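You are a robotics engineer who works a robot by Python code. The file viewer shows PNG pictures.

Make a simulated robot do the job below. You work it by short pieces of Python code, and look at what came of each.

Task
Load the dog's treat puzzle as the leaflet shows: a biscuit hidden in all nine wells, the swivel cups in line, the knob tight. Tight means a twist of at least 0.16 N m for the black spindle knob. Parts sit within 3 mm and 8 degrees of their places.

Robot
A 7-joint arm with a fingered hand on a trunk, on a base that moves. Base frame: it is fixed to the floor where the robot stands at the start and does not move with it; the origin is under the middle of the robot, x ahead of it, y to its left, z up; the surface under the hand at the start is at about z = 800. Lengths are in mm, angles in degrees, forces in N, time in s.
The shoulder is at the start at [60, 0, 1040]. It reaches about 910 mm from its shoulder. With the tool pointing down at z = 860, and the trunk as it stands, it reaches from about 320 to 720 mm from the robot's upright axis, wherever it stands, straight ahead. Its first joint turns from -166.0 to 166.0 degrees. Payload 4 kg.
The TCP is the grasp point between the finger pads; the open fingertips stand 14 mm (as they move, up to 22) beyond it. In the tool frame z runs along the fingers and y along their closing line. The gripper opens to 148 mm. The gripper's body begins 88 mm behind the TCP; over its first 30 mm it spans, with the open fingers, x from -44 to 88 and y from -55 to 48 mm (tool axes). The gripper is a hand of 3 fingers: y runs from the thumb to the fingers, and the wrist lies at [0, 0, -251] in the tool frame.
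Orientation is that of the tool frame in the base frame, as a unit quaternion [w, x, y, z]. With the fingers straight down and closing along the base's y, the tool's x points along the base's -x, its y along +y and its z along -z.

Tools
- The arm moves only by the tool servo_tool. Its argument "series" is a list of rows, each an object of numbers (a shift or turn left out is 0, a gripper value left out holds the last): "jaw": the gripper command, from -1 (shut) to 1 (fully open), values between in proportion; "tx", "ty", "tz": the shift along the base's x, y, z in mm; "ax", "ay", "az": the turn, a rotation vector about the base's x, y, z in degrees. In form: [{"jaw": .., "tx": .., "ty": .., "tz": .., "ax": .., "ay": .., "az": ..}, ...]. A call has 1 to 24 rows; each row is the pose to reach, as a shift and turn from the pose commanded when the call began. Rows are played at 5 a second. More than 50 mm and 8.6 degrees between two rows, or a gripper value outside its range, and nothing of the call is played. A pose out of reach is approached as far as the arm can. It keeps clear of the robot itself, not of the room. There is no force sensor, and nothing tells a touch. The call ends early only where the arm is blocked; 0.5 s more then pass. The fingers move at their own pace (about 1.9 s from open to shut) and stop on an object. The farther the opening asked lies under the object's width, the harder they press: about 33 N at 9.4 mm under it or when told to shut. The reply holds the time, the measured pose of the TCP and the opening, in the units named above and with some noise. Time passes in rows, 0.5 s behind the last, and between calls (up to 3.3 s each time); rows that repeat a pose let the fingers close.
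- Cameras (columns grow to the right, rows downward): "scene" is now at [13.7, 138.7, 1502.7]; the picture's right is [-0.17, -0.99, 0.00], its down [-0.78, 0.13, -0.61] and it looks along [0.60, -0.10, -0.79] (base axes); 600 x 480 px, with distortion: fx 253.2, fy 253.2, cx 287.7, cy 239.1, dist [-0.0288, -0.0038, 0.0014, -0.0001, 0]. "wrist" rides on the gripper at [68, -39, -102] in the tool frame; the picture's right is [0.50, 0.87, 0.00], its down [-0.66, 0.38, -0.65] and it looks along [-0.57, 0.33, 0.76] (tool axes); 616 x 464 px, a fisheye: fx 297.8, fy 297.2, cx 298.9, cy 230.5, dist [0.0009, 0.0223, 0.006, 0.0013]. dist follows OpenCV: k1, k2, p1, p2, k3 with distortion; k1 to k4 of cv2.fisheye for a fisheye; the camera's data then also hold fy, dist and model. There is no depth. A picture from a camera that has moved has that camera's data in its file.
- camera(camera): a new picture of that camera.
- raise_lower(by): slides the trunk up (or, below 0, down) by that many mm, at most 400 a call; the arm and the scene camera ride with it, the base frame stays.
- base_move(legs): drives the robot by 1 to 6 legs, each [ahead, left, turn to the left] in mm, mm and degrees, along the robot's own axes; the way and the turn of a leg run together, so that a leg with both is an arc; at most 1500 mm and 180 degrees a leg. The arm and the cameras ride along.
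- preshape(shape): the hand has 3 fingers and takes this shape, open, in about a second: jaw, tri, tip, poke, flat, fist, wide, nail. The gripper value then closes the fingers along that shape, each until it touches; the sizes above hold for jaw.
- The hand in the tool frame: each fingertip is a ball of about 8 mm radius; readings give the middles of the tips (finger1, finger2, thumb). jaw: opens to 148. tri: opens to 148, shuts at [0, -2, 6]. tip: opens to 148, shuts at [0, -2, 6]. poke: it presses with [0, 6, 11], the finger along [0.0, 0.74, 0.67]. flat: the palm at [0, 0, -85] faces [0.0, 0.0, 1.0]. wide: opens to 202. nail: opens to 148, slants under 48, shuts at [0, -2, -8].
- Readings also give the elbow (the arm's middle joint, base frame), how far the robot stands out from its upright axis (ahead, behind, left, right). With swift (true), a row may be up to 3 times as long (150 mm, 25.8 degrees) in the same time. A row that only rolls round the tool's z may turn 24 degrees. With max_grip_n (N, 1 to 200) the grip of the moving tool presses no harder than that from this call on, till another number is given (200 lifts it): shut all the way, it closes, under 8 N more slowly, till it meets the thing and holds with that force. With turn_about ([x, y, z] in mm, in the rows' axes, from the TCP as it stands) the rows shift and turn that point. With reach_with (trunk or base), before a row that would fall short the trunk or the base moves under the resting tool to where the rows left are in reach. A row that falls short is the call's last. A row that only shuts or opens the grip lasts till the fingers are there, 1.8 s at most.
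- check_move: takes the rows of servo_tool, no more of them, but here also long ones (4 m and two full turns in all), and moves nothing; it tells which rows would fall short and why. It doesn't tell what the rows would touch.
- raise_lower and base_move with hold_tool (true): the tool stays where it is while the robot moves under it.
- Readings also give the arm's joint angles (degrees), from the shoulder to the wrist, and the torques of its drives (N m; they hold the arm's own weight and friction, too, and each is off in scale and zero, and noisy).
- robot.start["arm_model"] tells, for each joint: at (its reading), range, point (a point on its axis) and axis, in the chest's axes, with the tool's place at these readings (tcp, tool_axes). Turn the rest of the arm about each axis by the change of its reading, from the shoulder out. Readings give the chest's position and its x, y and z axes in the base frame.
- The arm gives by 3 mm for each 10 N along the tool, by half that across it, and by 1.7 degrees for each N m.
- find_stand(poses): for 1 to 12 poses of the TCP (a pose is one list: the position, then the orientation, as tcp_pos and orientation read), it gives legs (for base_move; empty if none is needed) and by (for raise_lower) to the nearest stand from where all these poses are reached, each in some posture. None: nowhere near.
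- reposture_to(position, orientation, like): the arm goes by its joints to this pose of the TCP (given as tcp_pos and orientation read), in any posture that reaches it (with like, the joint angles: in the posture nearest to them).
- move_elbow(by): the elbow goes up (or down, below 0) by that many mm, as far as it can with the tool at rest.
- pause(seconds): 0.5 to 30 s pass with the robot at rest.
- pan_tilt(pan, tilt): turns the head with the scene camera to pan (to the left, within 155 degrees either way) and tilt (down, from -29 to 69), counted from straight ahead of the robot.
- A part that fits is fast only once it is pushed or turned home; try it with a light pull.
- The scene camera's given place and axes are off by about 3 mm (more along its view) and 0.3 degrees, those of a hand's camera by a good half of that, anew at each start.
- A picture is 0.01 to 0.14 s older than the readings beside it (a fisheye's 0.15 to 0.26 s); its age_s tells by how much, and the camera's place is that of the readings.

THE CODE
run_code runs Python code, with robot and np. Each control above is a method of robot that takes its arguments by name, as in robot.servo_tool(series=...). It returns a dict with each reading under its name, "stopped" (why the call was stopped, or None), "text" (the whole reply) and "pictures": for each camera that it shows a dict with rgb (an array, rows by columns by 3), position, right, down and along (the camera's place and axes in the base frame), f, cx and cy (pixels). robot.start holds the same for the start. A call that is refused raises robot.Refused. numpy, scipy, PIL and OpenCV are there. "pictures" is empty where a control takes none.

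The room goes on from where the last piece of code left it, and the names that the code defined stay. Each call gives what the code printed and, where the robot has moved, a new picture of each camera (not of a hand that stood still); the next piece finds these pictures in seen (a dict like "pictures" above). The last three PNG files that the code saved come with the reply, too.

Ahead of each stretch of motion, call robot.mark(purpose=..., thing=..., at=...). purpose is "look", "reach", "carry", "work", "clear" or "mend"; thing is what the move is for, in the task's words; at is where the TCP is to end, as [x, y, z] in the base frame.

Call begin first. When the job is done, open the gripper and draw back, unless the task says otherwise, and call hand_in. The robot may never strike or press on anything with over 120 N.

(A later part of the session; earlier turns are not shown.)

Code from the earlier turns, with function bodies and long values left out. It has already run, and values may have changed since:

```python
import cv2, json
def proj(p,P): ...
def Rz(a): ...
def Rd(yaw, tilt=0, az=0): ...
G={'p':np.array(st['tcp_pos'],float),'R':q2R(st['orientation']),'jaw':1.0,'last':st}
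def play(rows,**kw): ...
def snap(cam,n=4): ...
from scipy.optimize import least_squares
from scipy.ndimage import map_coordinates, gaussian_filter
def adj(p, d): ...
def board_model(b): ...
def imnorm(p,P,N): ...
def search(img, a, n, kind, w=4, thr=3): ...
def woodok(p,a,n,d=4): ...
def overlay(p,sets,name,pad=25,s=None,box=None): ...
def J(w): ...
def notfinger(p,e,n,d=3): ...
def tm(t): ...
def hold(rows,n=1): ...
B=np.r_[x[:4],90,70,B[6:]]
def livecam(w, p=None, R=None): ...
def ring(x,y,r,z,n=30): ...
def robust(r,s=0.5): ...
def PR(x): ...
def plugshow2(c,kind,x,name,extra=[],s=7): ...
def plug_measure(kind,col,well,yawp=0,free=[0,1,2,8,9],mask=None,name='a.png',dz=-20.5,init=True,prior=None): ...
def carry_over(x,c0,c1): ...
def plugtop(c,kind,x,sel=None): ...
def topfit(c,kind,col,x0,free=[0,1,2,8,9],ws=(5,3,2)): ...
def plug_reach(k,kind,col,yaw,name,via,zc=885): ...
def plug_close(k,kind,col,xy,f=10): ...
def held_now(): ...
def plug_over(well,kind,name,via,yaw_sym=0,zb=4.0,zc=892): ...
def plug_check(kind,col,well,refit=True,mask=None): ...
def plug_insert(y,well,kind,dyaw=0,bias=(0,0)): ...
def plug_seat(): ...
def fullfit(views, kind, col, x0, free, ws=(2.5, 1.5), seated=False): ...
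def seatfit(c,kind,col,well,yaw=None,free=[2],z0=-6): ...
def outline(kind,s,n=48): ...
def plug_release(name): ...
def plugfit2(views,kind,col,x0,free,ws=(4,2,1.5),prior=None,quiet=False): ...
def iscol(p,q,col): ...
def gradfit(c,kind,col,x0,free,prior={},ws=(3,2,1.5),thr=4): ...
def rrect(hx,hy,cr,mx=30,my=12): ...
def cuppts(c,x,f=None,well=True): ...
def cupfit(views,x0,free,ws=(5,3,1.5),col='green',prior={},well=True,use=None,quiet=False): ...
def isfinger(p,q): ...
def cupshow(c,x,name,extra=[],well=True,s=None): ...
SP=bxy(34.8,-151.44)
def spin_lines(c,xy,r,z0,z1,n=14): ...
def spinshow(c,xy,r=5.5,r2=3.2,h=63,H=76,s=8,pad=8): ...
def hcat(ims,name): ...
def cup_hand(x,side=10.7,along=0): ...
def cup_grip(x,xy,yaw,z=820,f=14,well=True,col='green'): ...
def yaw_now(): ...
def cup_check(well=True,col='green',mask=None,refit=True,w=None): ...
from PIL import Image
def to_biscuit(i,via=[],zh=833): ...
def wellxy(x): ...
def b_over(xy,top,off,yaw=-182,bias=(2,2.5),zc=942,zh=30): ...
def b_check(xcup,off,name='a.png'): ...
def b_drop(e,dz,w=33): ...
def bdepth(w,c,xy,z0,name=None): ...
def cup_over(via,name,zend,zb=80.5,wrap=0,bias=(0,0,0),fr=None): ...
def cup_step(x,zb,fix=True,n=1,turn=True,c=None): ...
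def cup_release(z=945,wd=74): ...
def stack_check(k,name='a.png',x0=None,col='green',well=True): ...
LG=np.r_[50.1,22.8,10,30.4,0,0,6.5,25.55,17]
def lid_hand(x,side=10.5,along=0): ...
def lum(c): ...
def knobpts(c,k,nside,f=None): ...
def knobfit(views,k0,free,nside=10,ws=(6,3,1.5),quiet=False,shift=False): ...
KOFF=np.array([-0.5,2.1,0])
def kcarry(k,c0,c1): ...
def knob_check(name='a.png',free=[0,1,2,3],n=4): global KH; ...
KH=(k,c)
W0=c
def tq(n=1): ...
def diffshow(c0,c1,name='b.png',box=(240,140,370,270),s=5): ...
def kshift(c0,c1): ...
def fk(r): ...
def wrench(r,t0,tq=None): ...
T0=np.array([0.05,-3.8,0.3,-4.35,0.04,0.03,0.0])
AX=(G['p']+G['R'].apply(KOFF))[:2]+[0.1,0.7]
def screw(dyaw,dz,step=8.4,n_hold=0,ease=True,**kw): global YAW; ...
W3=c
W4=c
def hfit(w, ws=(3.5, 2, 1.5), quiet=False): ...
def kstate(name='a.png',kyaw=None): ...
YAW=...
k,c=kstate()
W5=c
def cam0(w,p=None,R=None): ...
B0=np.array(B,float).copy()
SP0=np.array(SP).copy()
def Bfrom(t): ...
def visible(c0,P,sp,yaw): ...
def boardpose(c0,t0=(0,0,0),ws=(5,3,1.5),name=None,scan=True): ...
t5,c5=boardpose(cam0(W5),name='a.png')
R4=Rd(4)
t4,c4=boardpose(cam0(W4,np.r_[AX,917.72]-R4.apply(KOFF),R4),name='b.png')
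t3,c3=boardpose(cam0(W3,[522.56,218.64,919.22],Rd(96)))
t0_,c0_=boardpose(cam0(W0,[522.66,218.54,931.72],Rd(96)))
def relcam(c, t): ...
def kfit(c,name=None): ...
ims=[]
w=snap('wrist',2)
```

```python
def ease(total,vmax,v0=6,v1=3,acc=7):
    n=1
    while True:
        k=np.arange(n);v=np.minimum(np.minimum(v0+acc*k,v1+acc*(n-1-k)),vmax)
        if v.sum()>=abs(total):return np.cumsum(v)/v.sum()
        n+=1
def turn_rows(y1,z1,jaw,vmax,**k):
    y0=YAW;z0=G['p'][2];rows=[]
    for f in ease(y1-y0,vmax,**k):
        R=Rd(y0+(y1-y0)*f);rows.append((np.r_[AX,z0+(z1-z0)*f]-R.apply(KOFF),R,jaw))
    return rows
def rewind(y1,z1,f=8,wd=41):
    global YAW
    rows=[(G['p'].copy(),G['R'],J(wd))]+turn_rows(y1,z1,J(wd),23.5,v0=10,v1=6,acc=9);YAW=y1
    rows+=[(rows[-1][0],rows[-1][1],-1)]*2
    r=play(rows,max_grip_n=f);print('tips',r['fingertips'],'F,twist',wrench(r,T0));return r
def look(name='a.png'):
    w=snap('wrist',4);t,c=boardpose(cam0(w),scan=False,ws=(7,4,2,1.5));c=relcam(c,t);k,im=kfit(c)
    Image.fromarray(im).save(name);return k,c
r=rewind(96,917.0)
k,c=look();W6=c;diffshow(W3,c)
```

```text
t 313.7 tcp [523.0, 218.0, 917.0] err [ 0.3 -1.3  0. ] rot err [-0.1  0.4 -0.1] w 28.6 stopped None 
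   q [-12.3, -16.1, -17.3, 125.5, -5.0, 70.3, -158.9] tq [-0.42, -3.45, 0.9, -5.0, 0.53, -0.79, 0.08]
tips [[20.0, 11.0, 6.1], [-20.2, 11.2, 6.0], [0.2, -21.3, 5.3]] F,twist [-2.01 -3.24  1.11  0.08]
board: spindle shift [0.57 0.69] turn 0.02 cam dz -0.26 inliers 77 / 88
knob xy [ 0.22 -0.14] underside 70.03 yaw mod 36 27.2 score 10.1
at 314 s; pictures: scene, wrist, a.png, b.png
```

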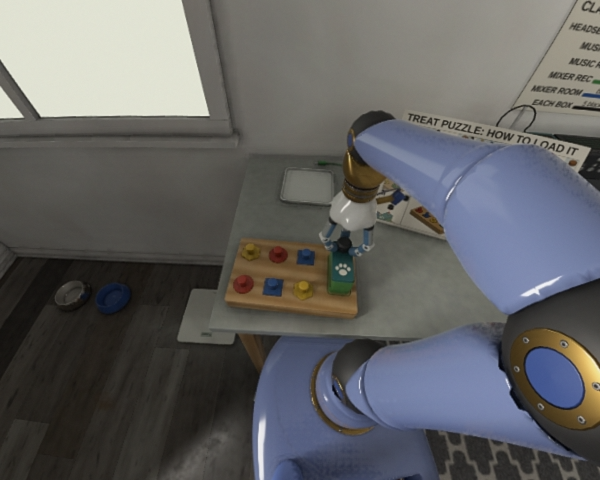

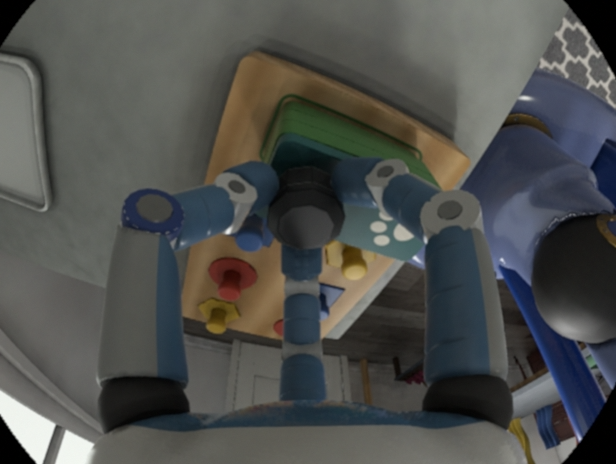

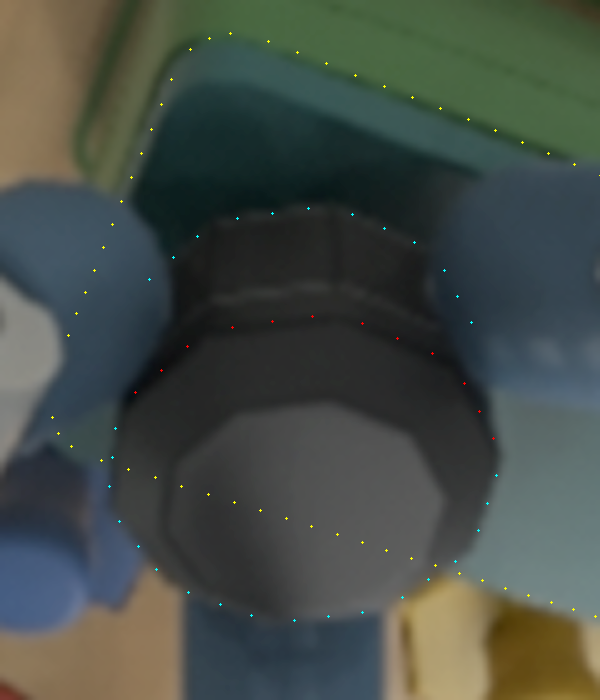

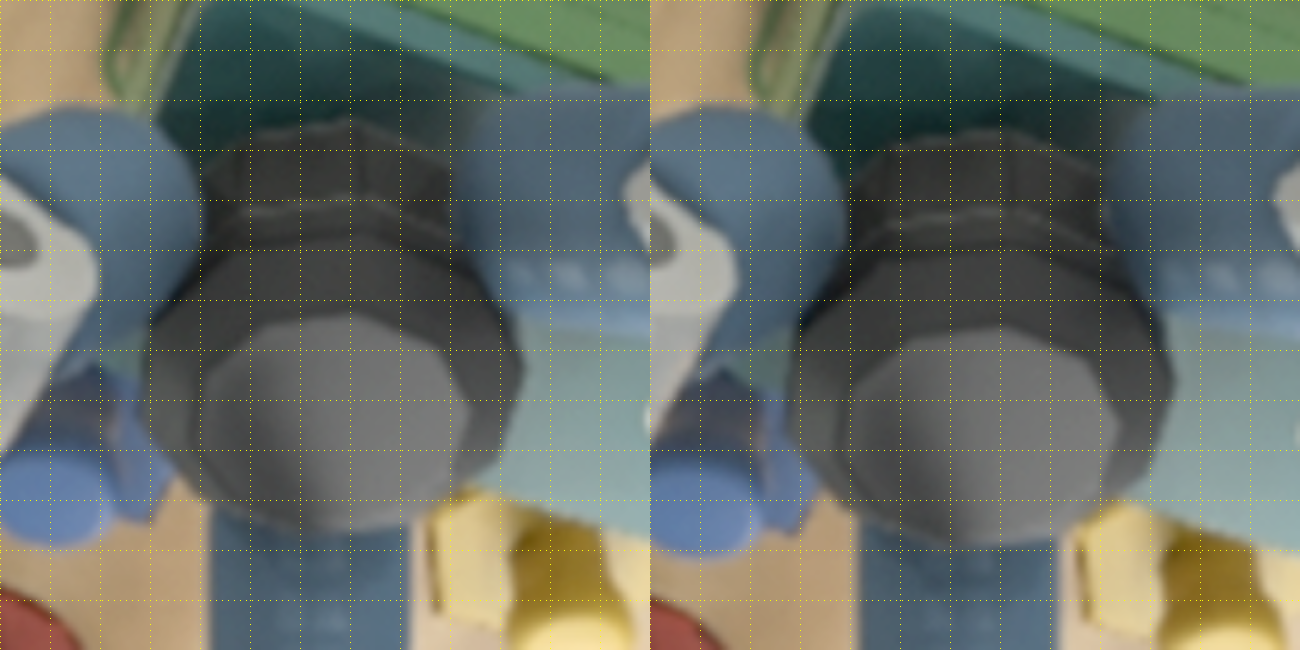

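```python
def stroke(y1,dz,vmax=20,n_hold=0,**k):
    global YAW
    rows=turn_rows(y1,G['p'][2]+dz,-1,vmax,**k);YAW=y1
    r=play(hold(rows,n_hold));print('yaw',YAW,'tips',r['fingertips'],'F,twist',wrench(r,T0));return r
KOFF=np.array([-0.9,1.7,0])
r=stroke(-228,-1.1)
k,c=look('c.png');W7=c
r=rewind(96,916.4)
k,c=look();W8=c;diffshow(W6,c)
```

```text
t 317.9 tcp [522.3, 219.9, 917.0] err [-0.1 -0.2  1.1] rot err [-0.5  0.1 -0.1] w 28.2 stopped None 
   q [44.9, -18.0, 29.1, 125.7, 8.8, 70.6, 147.6] tq [-0.53, -2.62, -1.26, -3.92, 0.43, 0.02, -0.03]
yaw -228 tips [[19.8, 12.1, 5.4], [-20.0, 11.6, 6.3], [0.3, -20.4, 4.7]] F,twist [ 0.13 -1.19  1.41  0.02]
board: spindle shift [-0.07  0.43] turn -0.0 cam dz -1.34 inliers 41 / 49
knob xy [-0.01 -0.2 ] underside 67.41 yaw mod 36 28.9 score 9.7
t 323.9 tcp [521.3, 218.3, 915.6] err [-1.  -0.6 -0.8] rot err [-0.   0.3  0. ] w 29.3 stopped None 
   q [-12.7, -16.3, -17.8, 125.6, -5.0, 70.2, -159.0] tq [-0.07, -3.89, 0.14, -4.64, -0.02, -0.1, 0.04]
tips [[19.6, 10.4, 5.8], [-18.8, 11.1, 5.4], [0.6, -21.3, 4.8]] F,twist [-0.59  0.01 -0.33  0.04]
board: spindle shift [ 0.43 -0.1 ] turn -0.08 cam dz 0.06 inliers 79 / 90
knob xy [ 0.12 -0.05] underside 69.68 yaw mod 36 28.3 score 9.1
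at 324 s; pictures: scene, wrist, c.png, a.png, b.png
```

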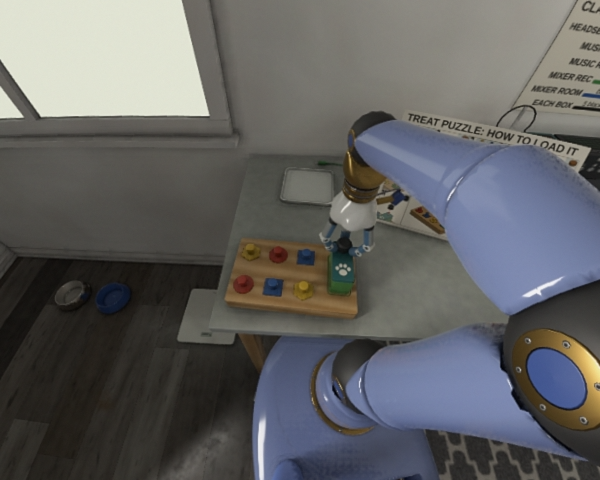

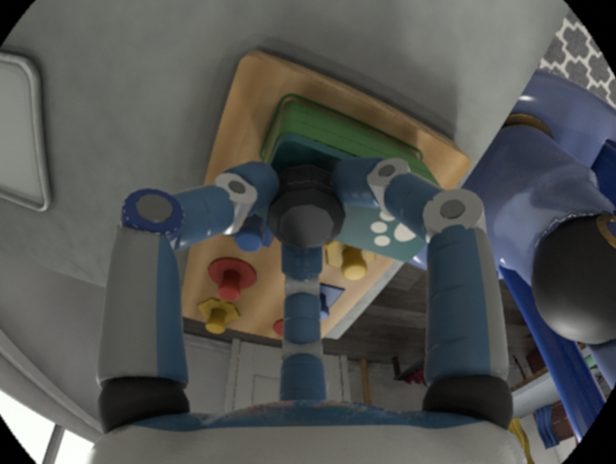

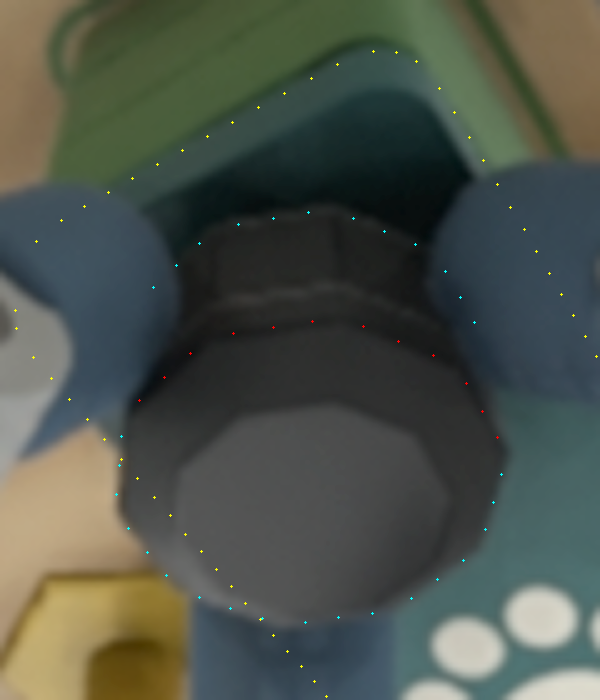

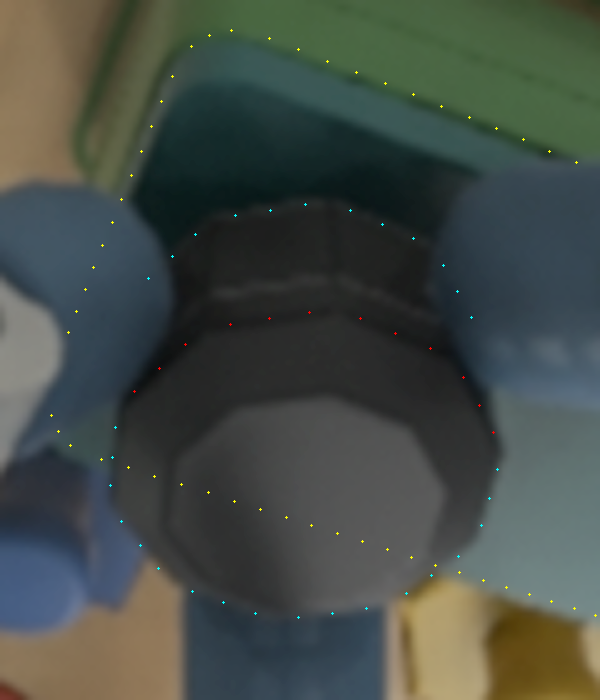

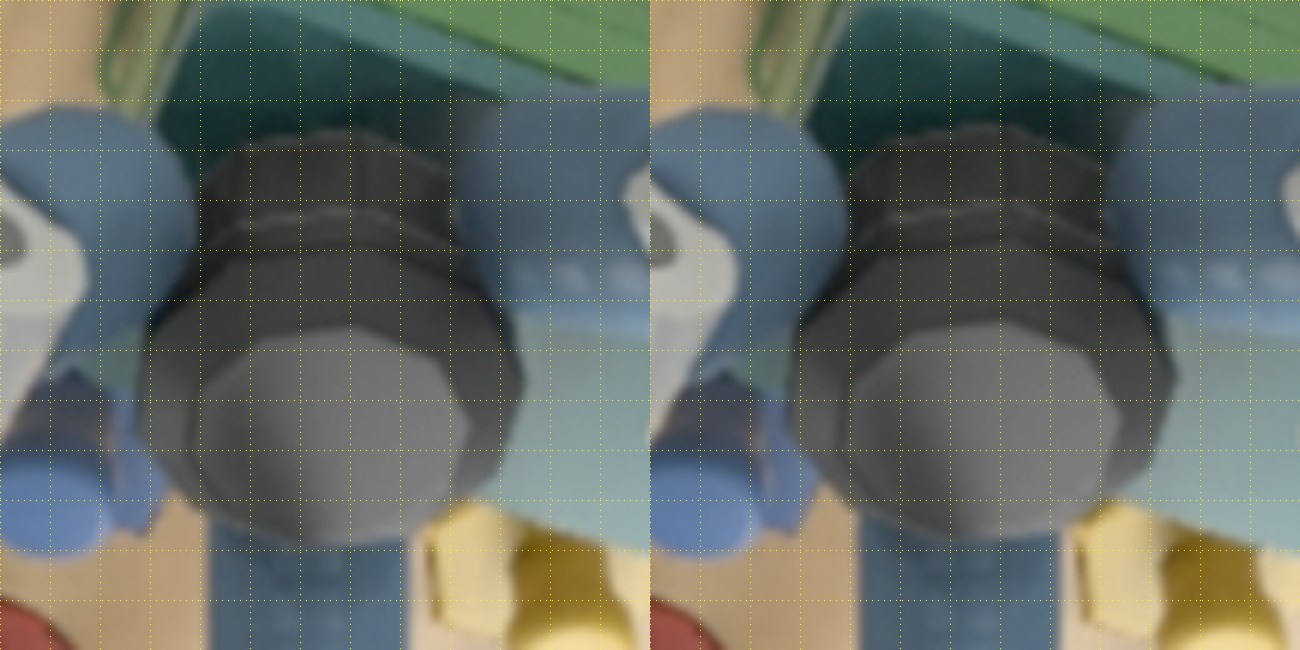

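```python
from scipy.ndimage import gaussian_filter
def feat(c): 
    g=lum(c);return gaussian_filter(g,.8)-gaussian_filter(g,3.5)
def patches(ref):
    # 3D points on known surfaces, around their edges
    P,N,kind=board_model(B0);vis=visible(ref,P,SP0,B0[3]);a,n=imnorm(ref,P,N);vis&=notfinger(ref,a,n)&woodok(ref,a,n,3)&(a[:,0]>10)&(a[:,1]>10)
    Q=[P[vis]+N[vis]*t for t in np.arange(-2,2.1,.5)]
    xl=np.r_[SP0,B0[2]+54,B0[3],LG];P2,N2=rrect(xl[4],xl[5],6);T=PR(xl).apply(np.c_[P2-[xl[7],0],np.full(len(P2),10)])+xl[:3];Nn=PR(xl).apply(np.c_[N2,np.zeros(len(N2))])
    a,n=imnorm(ref,T,Nn);ok=notfinger(ref,a,n)&(np.hypot(a[:,0]-306,a[:,1]-208)>46)
    Q+=[T[ok]+Nn[ok]*t for t in np.arange(-1.5,1.6,.5)]
    U,V=np.meshgrid(np.arange(-70,-32,.7),np.arange(-17,17,.7));Pw=PR(xl).apply(np.c_[U.ravel(),V.ravel(),np.full(U.size,10)])+xl[:3];a=proj(ref,Pw)
    m=cv2.dilate(isfinger(ref,np.mgrid[0:616,0:464].reshape(2,-1).T.astype(float)).reshape(616,464).T.astype(np.uint8),np.ones((9,9)))
    ok=m[a[:,1].astype(int).clip(0,463),a[:,0].astype(int).clip(0,615)]==0;Q.append(Pw[ok])
    return np.vstack(Q)
def samp(F,c,P): a=proj(c,P);return map_coordinates(F,[a[:,1],a[:,0]],order=1,mode='nearest')
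def descent(ref,c,zcap=B0[2]+70+22.5):
    F0,F1=feat(ref),feat(c);P=patches(ref);v0=samp(F0,ref,P)
    s=least_squares(lambda d:np.r_[(samp(F1,adj(c,d[:6]),P)*d[6]-v0)/2,d[:6]/np.array([1,1,1,.1,.1,.1])],np.r_[np.zeros(6),1],loss='soft_l1',diff_step=None,x_scale=[1,1,1,.2,.2,.2,1],jac='3-point')
    c2=adj(c,s.x[:6]);K=np.vstack([ring(*SP0,r_,zcap,60) for r_ in np.arange(8,12.6,.5)]);k0=samp(F0,ref,K)
    s2=least_squares(lambda d:np.r_[(samp(F1,c2,K+[d[0],d[1],d[2]])*d[3]-k0)/1.5,d[:2]/.03],[0,0,0,1],loss='soft_l1',jac='3-point')
    print('camera dev',s.x[:6].round(2),'knob dz',s2.x.round(2));return s2.x[2]
R3=relcam(c3,t3)
descent(R3,W6);descent(R3,W8);descent(W6,W8)
R5=relcam(c5,t5);descent(R5,W7)
overlay(W6,[(patches(W6)[::5],(255,0,255)),(ring(*SP0,10.5,B0[2]+92.5,40),(0,255,255))],'a.png',box=(150,60,460,350),s=4);
```

```text
camera dev [-0.17 -0.63  0.24 -0.13  0.02 -0.01] knob dz [-0.01  0.02 -1.15  0.98]
camera dev [-0.28 -1.18  0.6  -0.24  0.03 -0.06] knob dz [ 0.01  0.04 -2.2   1.  ]
camera dev [-0.08 -0.51  0.41 -0.09 -0.   -0.03] knob dz [ 0.02  0.02 -1.01  1.  ]
camera dev [-0.93  0.14 -0.29  0.    0.26  0.06] knob dz [-0.05 -0.04 -1.13  0.94]
at 324 s; pictures: a.png
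```

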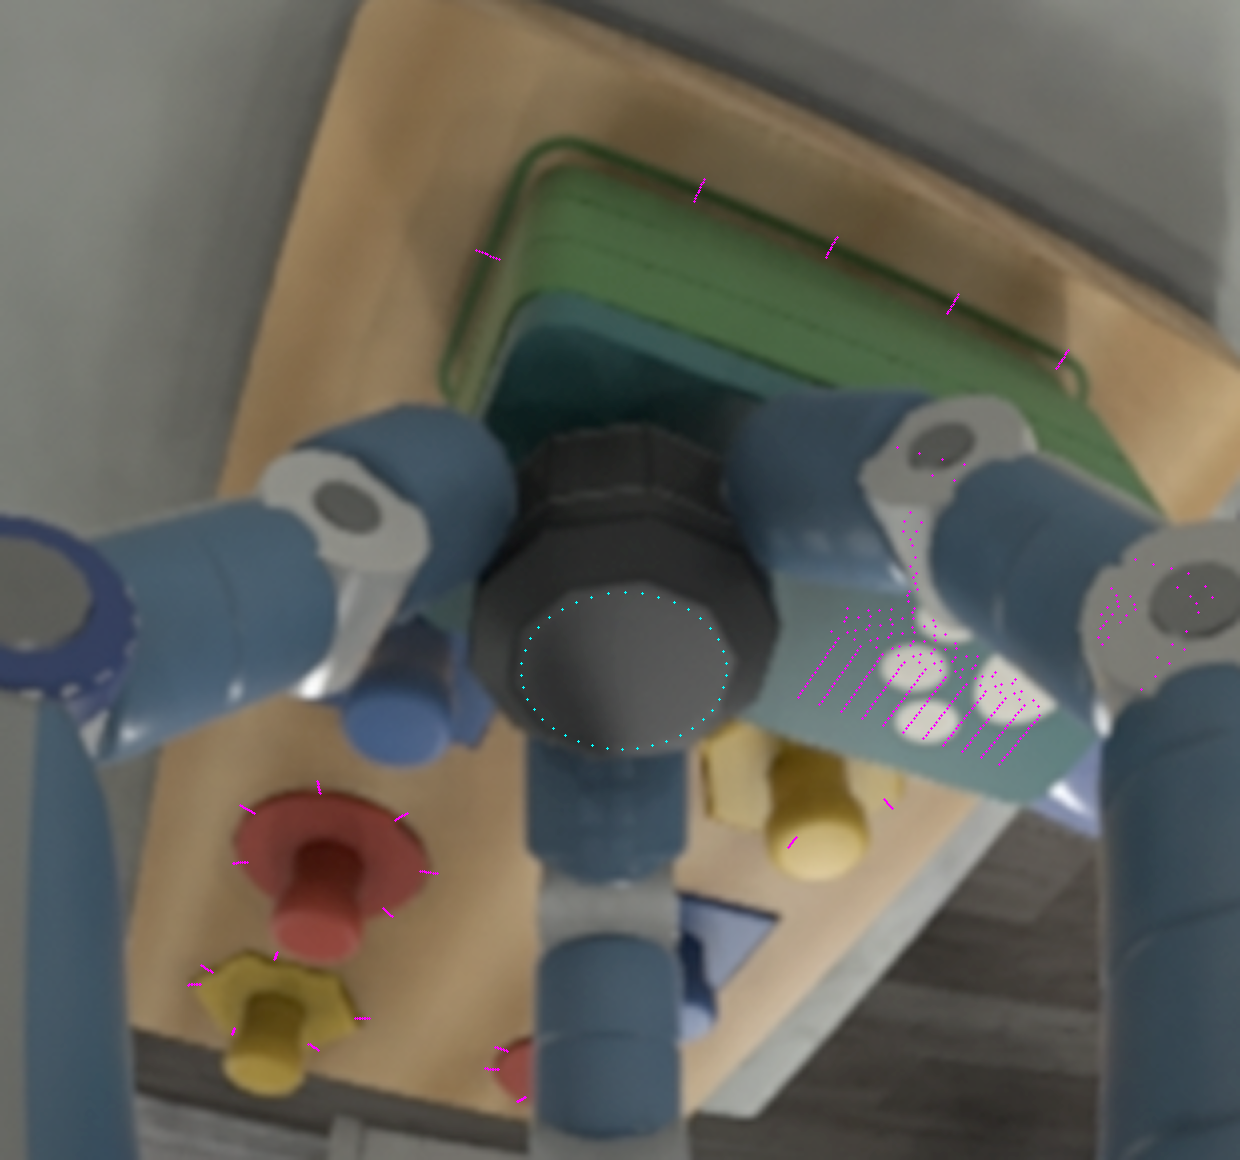

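```python
KOFF=np.array([-0.8,1.7,0])
r=stroke(-228,-1.1)
k,c=look('c.png');W9=c;descent(W7,W9);diffshow(W7,W9)
tw=wrench(r,T0)[3];print('twist',tw,'j7',r['joint torques'][6])
if abs(r['joint torques'][6])<0.14:
    r=rewind(96,915.9)
    k,c=look();W10=c;descent(W8,c);descent(R3,c)
```

```text
t 328.0 tcp [523.2, 220.0, 915.6] err [ 0.9 -0.2  0.3] rot err [-0.1  0.   0.1] w 29.3 stopped None 
   q [44.5, -18.0, 28.6, 125.8, 8.9, 70.4, 147.5] tq [0.0, -3.11, -1.1, -4.68, 0.29, 0.1, -0.06]
yaw -228 tips [[20.1, 12.3, 5.7], [-18.7, 12.2, 6.7], [0.2, -19.7, 5.1]] F,twist [ 0.33 -0.6  -1.27 -0.  ]
board: spindle shift [-0.21  0.02] turn -2.12 cam dz -0.68 inliers 45 / 47
knob xy [0.29 0.16] underside 67.0 yaw mod 36 30.5 score 9.6
camera dev [ 0.92 -0.14  0.54  0.05 -0.21 -0.18] knob dz [ 0.    0.04 -0.93  1.02]
twist -0.004603627040030719 j7 -0.06
t 333.8 tcp [522.9, 219.5, 916.6] err [0.6 0.5 0.7] rot err [-0.3  0.1  0.2] w 25.7 stopped None 
   q [-13.1, -16.3, -17.8, 125.8, -5.4, 70.1, -158.7] tq [-0.21, -3.87, 0.39, -4.29, 0.3, 0.08, -0.01]
tips [[20.1, 12.3, 5.7], [-19.9, 11.8, 6.2], [0.2, -21.7, 5.8]] F,twist [ 0.67 -0.85 -0.13 -0.  ]
board: spindle shift [ 0.45 -0.1 ] turn -0.22 cam dz -1.06 inliers 84 / 92
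knob xy [-0.02  0.21] underside 66.95 yaw mod 36 29.0 score 9.8
camera dev [-0.08  1.56 -0.75  0.31  0.03  0.05] knob dz [-0.   -0.   -1.07  1.01]
camera dev [-0.54  0.25 -0.18  0.05  0.12  0.04] knob dz [ 0.04  0.08 -3.4   1.01]
at 334 s; pictures: scene, wrist, c.png, b.png, a.png
```

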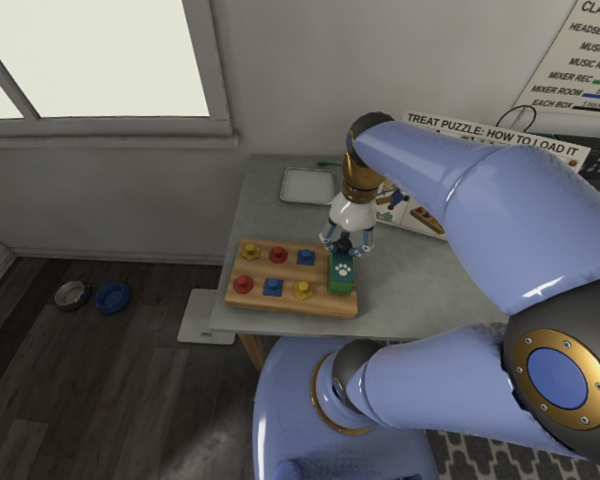

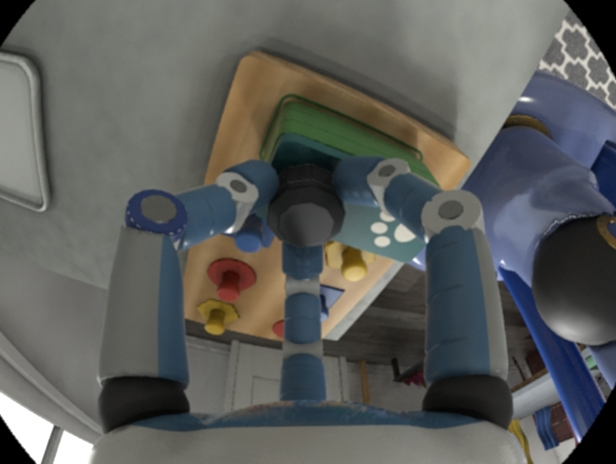

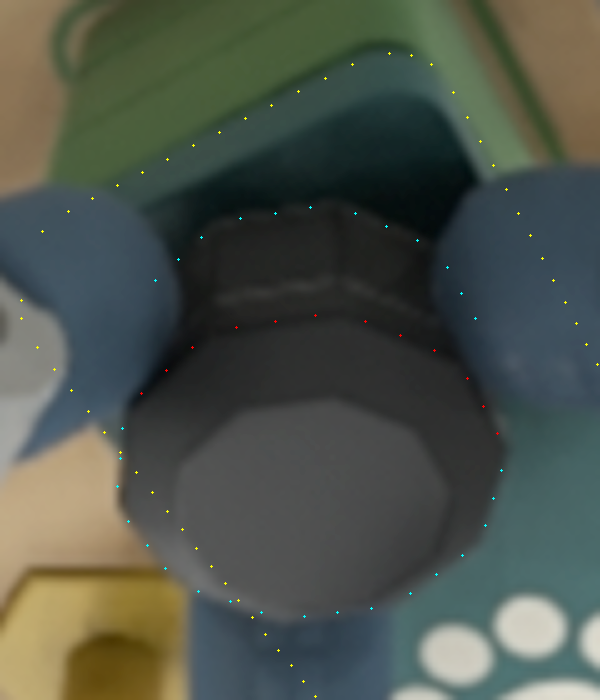

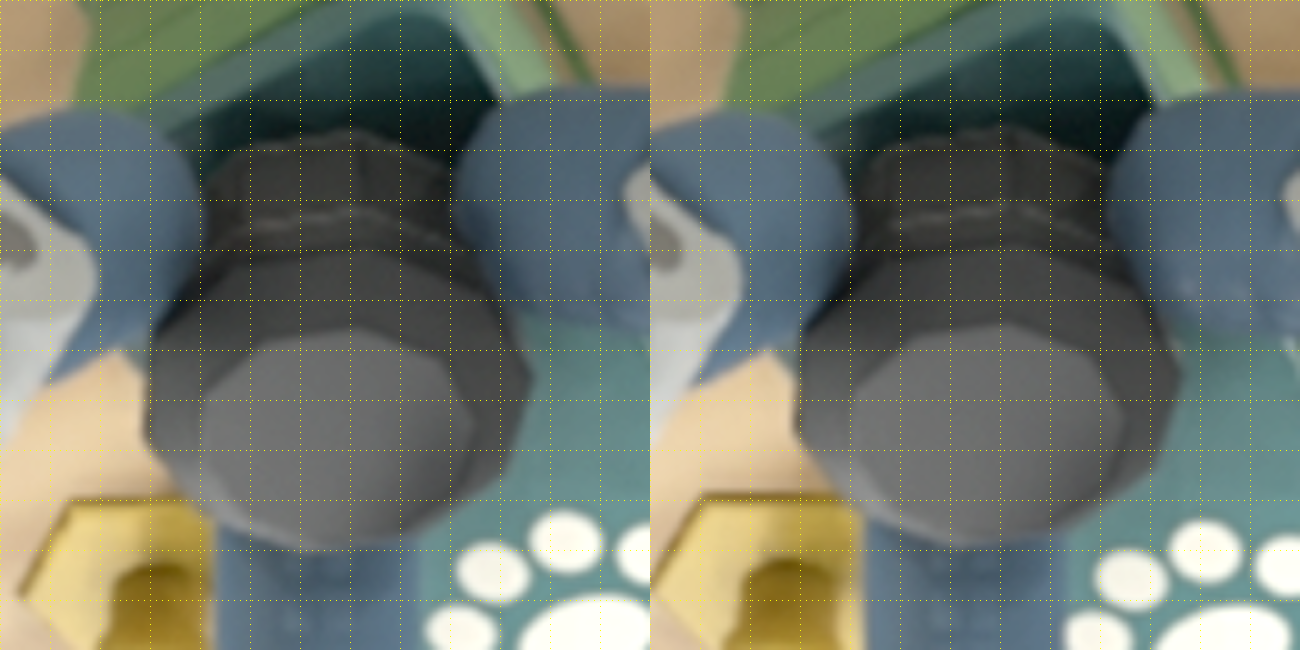

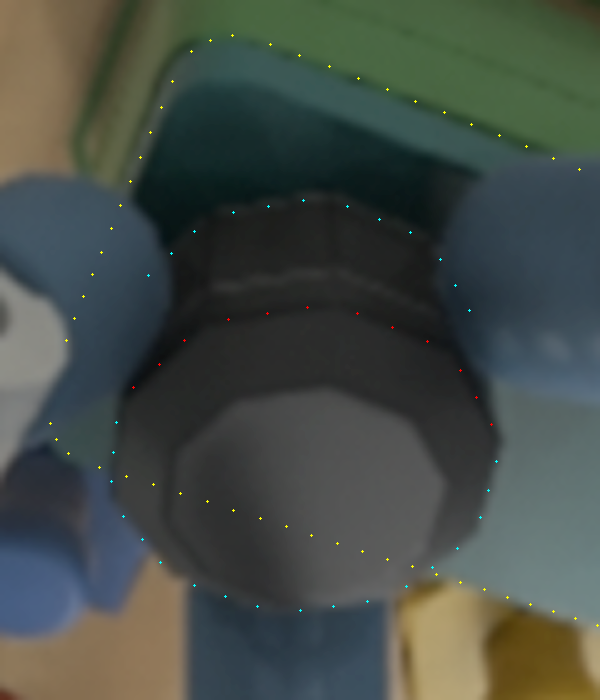

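```python
def j7(r): return r['joint torques'][6]
r=stroke(-66,-0.55,vmax=18)
k,c=look('c.png');print('rel hand',round((k[3]-YAW+18)%36-18,1))
if abs(j7(r))<0.14:
    r=stroke(-228,-0.55,vmax=18)
    k,c=look('a.png');W11=c;descent(W9,W11);diffshow(W9,W11);print('rel hand',round((k[3]-YAW+18)%36-18,1))
```

```text
t 336.6 tcp [520.3, 218.5, 915.8] err [ 1.7 -1.2  0.4] rot err [-0.1 -0.1 -0.4] w 25.5 stopped None 
   q [13.3, -16.1, 3.8, 126.5, 1.0, 69.6, -3.9] tq [-0.66, -4.77, 0.61, -4.47, 0.98, 0.14, 0.01]
yaw -66 tips [[18.4, 11.3, 5.8], [-19.9, 11.8, 6.2], [0.1, -20.2, 6.9]] F,twist [ 1.71 -3.36 -1.09  0.04]
board: spindle shift [0.18 0.65] turn -1.11 cam dz -0.77 inliers 35 / 34
knob xy [-0.15 -0.1 ] underside 66.23 yaw mod 36 11.3 score 13.9
rel hand 5.3
t 339.3 tcp [523.6, 221.0, 915.5] err [1.3 0.8 0.7] rot err [-0.2 -0.1 -0.2] w 25.5 stopped None 
   q [43.7, -18.0, 28.0, 126.0, 8.8, 70.1, 148.0] tq [0.06, -2.93, -1.27, -4.8, 0.28, 0.08, -0.01]
yaw -228 tips [[19.6, 12.0, 6.7], [-19.0, 12.0, 5.5], [0.1, -20.2, 6.9]] F,twist [ 0.22 -0.49 -1.55  0.05]
board: spindle shift [-0.33 -0.3 ] turn -1.34 cam dz -0.28 inliers 43 / 49
knob xy [0.31 0.31] underside 66.07 yaw mod 36 31.9 score 9.9
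camera dev [ 0.54  0.16  0.39  0.09 -0.16 -0.04] knob dz [-0.01 -0.09 -0.98  0.96]
rel hand 7.9
at 339 s; pictures: scene, wrist, c.png, a.png, b.png
```

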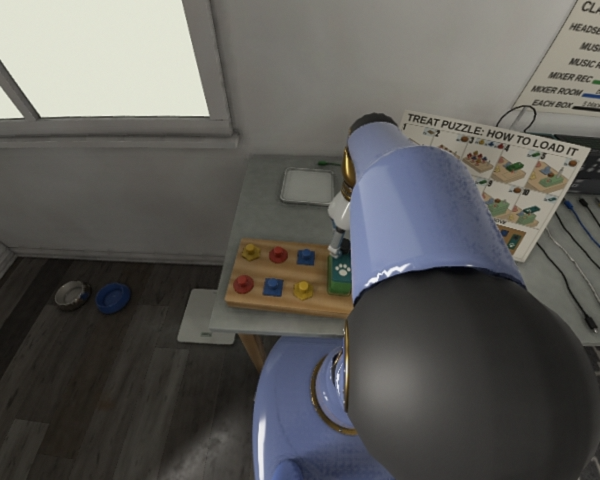

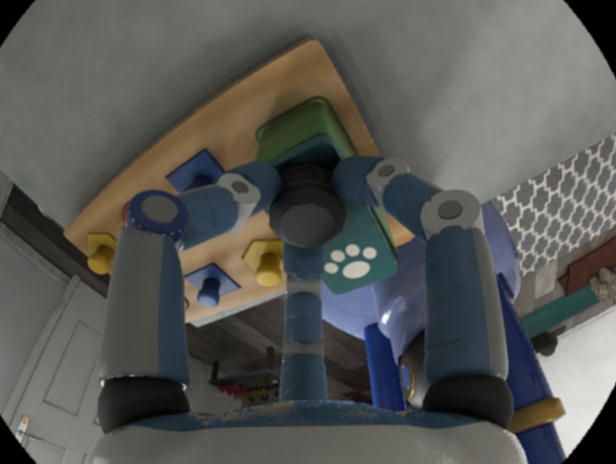

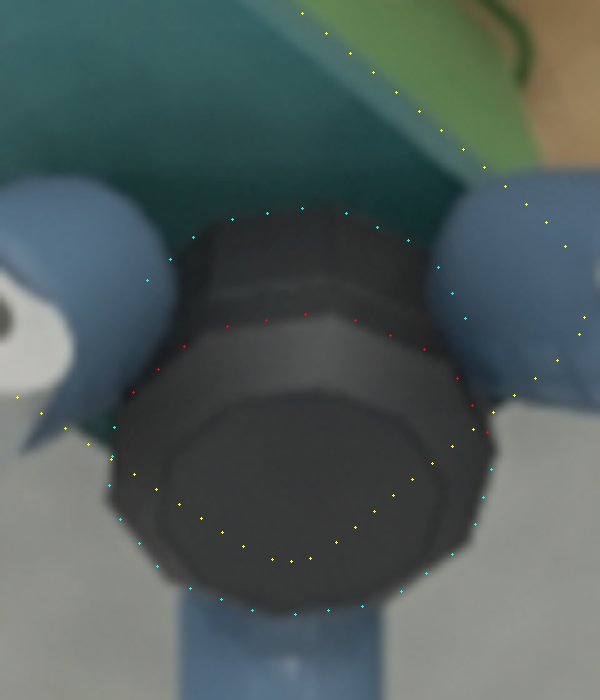

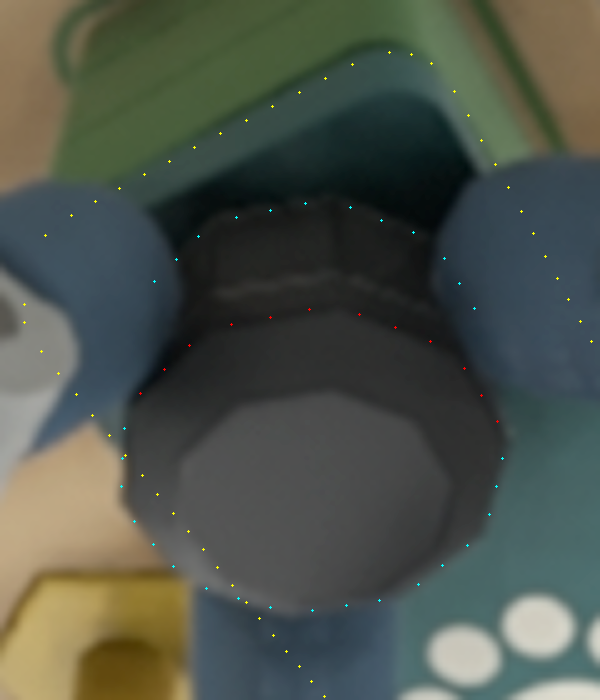

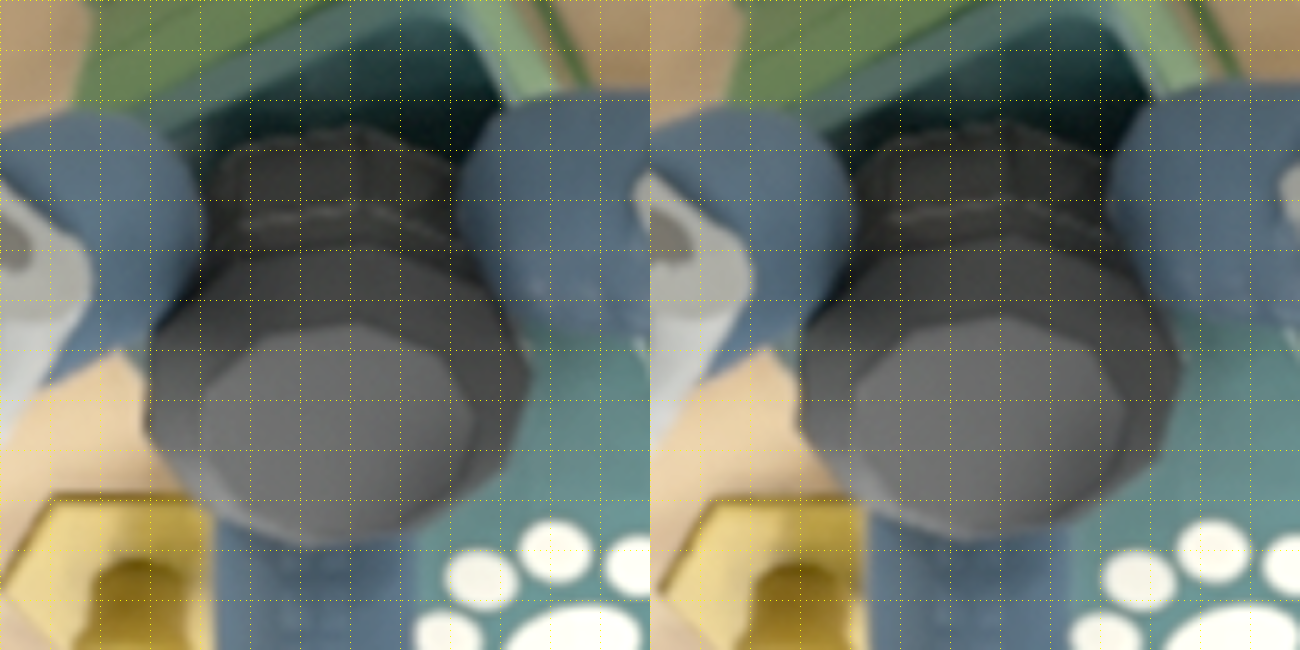

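```python
r=rewind(96,915.4)
k,c=look();W12=c;descent(R3,c);rel0=(k[3]-YAW+18)%36-18;print('rel hand',round(rel0,1))
segs=[]
for y1 in(-12,-120,-228):
    r=stroke(y1,-0.33,vmax=16)
    k,c=look('a.png');segs.append(c);rl=(k[3]-YAW+18)%36-18;print('rel hand',round(rl,1),'j7',j7(r))
    if abs(j7(r))>0.12 or abs((rl-rel0+18)%36-18)>6:break
diffshow(W12,c)
```

```text
t 345.2 tcp [521.8, 219.0, 915.1] err [-0.5 -0.  -0.3] rot err [-0.3  0.2  0.2] w 29.6 stopped None 
   q [-13.8, -16.3, -18.5, 125.8, -5.5, 70.0, -158.5] tq [-0.25, -4.08, 0.44, -4.77, 0.12, -0.16, 0.02]
tips [[19.9, 11.6, 6.1], [-20.1, 12.3, 5.2], [-0.1, -21.1, 4.2]] F,twist [-0.5  -0.69 -0.65  0.01]
board: spindle shift [-0.07  0.33] turn -0.17 cam dz -0.69 inliers 83 / 90
knob xy [ 0.24 -0.04] underside 66.31 yaw mod 36 29.9 score 10.0
camera dev [-0.25  0.16  0.01  0.04  0.04 -0.03] knob dz [ 0.01  0.07 -4.52  0.98]
rel hand 5.9
t 347.5 tcp [519.5, 218.4, 914.5] err [ 0.1  0.3 -0.6] rot err [-0.1 -0.2  0.3] w 29.3 stopped None 
   q [4.1, -16.0, -4.0, 126.5, -1.3, 69.5, -56.0] tq [-0.57, -3.77, -0.21, -4.26, 0.37, 0.03, -0.01]
yaw -12 tips [[19.9, 11.6, 6.1], [-19.6, 11.1, 4.5], [-0.1, -21.1, 4.2]] F,twist [ 0.48 -1.17  0.27  0.01]
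board: spindle shift [-0.66 -0.68] turn 0.0 cam dz -2.44 inliers 73 / 96
knob xy [0.12 0.96] underside 64.56 yaw mod 36 28.2 score 15.2
rel hand 4.2 j7 -0.01
t 349.8 tcp [519.8, 221.5, 914.2] err [ 0.3  0.3 -0.5] rot err [-0.2 -0.1  0. ] w 30.0 stopped None 
   q [24.0, -16.4, 12.7, 126.3, 3.6, 69.7, 46.5] tq [0.02, -4.81, -1.24, -4.5, 0.16, -0.04, 0.18]
yaw -120 tips [[18.4, 9.7, 4.8], [-21.1, 10.2, 5.3], [0.2, -20.5, 5.3]] F,twist [-0.24  0.01 -0.77  0.22]
board: spindle shift [-1.48  0.35] turn -0.56 cam dz -0.7 inliers 41 / 42
knob xy [ 0.69 -0.07] underside 65.04 yaw mod 36 27.9 score 15.9
rel hand 3.9 j7 0.18
at 350 s; pictures: scene, wrist, a.png, b.png
```

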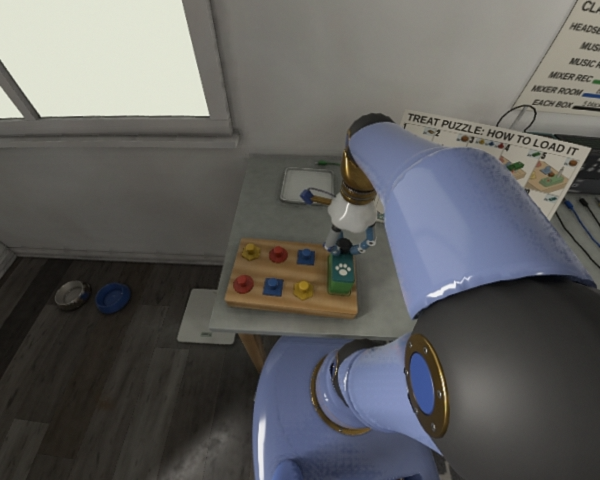

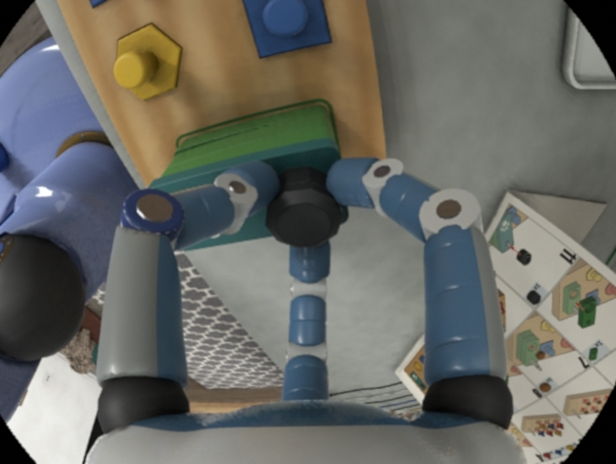

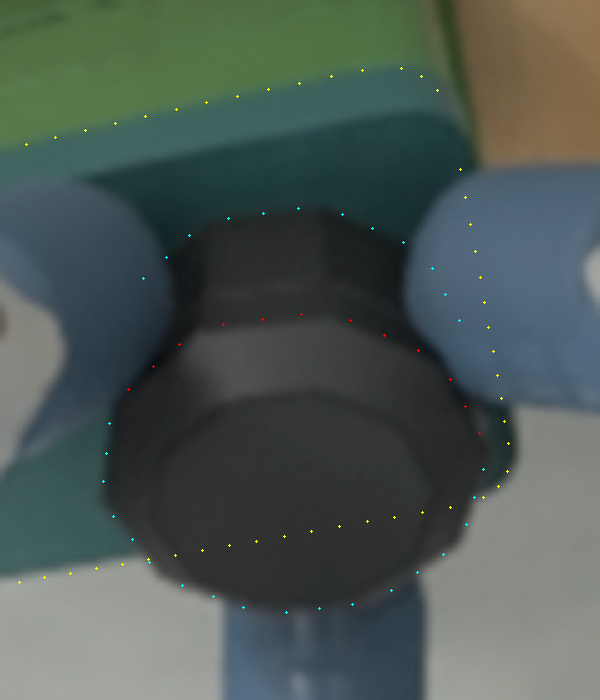

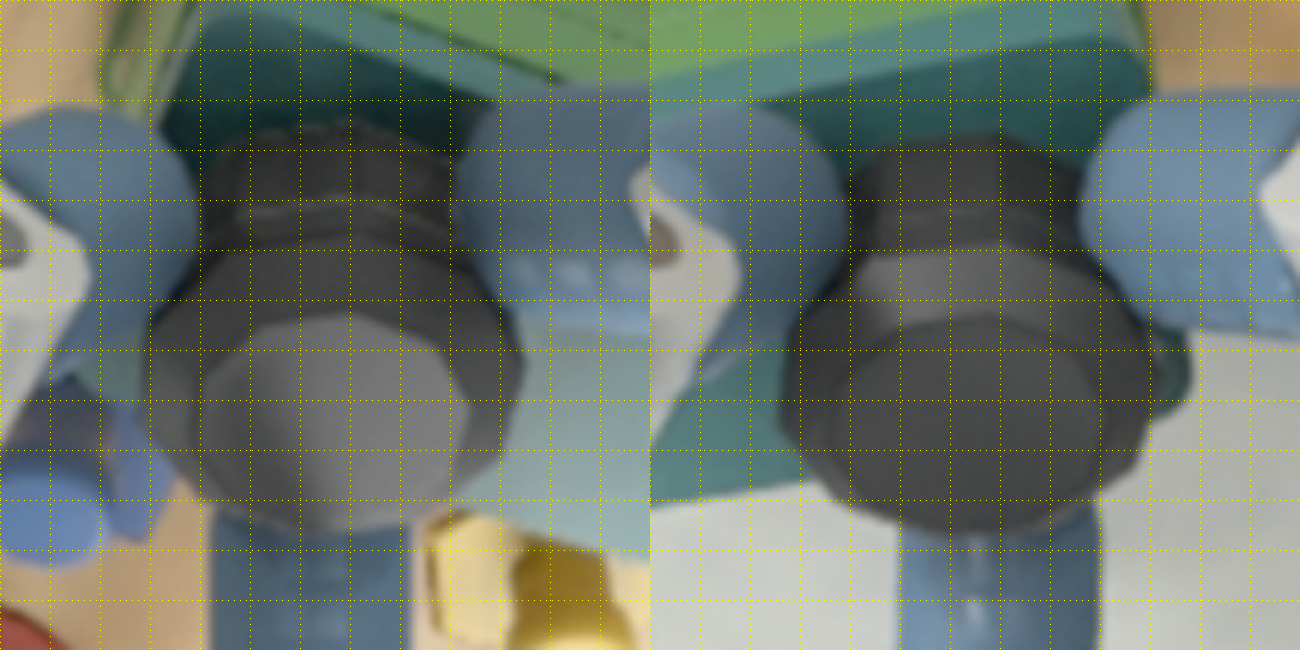

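```python
W13=c;k13=k.copy()
def tighten(dy,f,pre=0):
    global YAW
    rows=[(G['p'].copy(),G['R'],-1)]*pre;z=G['p'][2];n=max(2,int(np.ceil(abs(dy)/3.5)))
    for t in np.arange(1,n+1)/n:
        R=Rd(YAW+dy*t);rows.append((np.r_[AX,z]-R.apply(KOFF),R,-1))
    YAW+=dy;r=play(hold(rows,1),max_grip_n=f);print('yaw',YAW,'tips',r['fingertips'],'F,twist',wrench(r,T0),'j7',j7(r));return r
r=tighten(-10,15,pre=2)
k,c=look('a.png');print('knob turned',round((k[3]-k13[3]+18)%36-18,1));diffshow(W13,c)
```

```text
t 351.2 tcp [518.9, 221.3, 915.3] err [-0.8 -0.   0.6] rot err [-0.1 -0.   0.6] w 29.5 stopped None 
   q [25.5, -16.5, 14.1, 126.3, 4.0, 69.8, 55.7] tq [0.49, -4.84, -1.27, -5.41, 0.36, -1.1, 0.55]
yaw -130 tips [[20.0, 8.1, 6.0], [-19.7, 11.8, 4.9], [-0.1, -19.1, 4.6]] F,twist [-4.18 -1.52  0.54  0.58] j7 0.55
board: spindle shift [0.21 0.14] turn -2.37 cam dz -0.78 inliers 44 / 44
knob xy [0.74 0.02] underside 65.24 yaw mod 36 27.6 score 17.3
knob turned -0.3
at 351 s; pictures: scene, wrist, a.png, b.png
```

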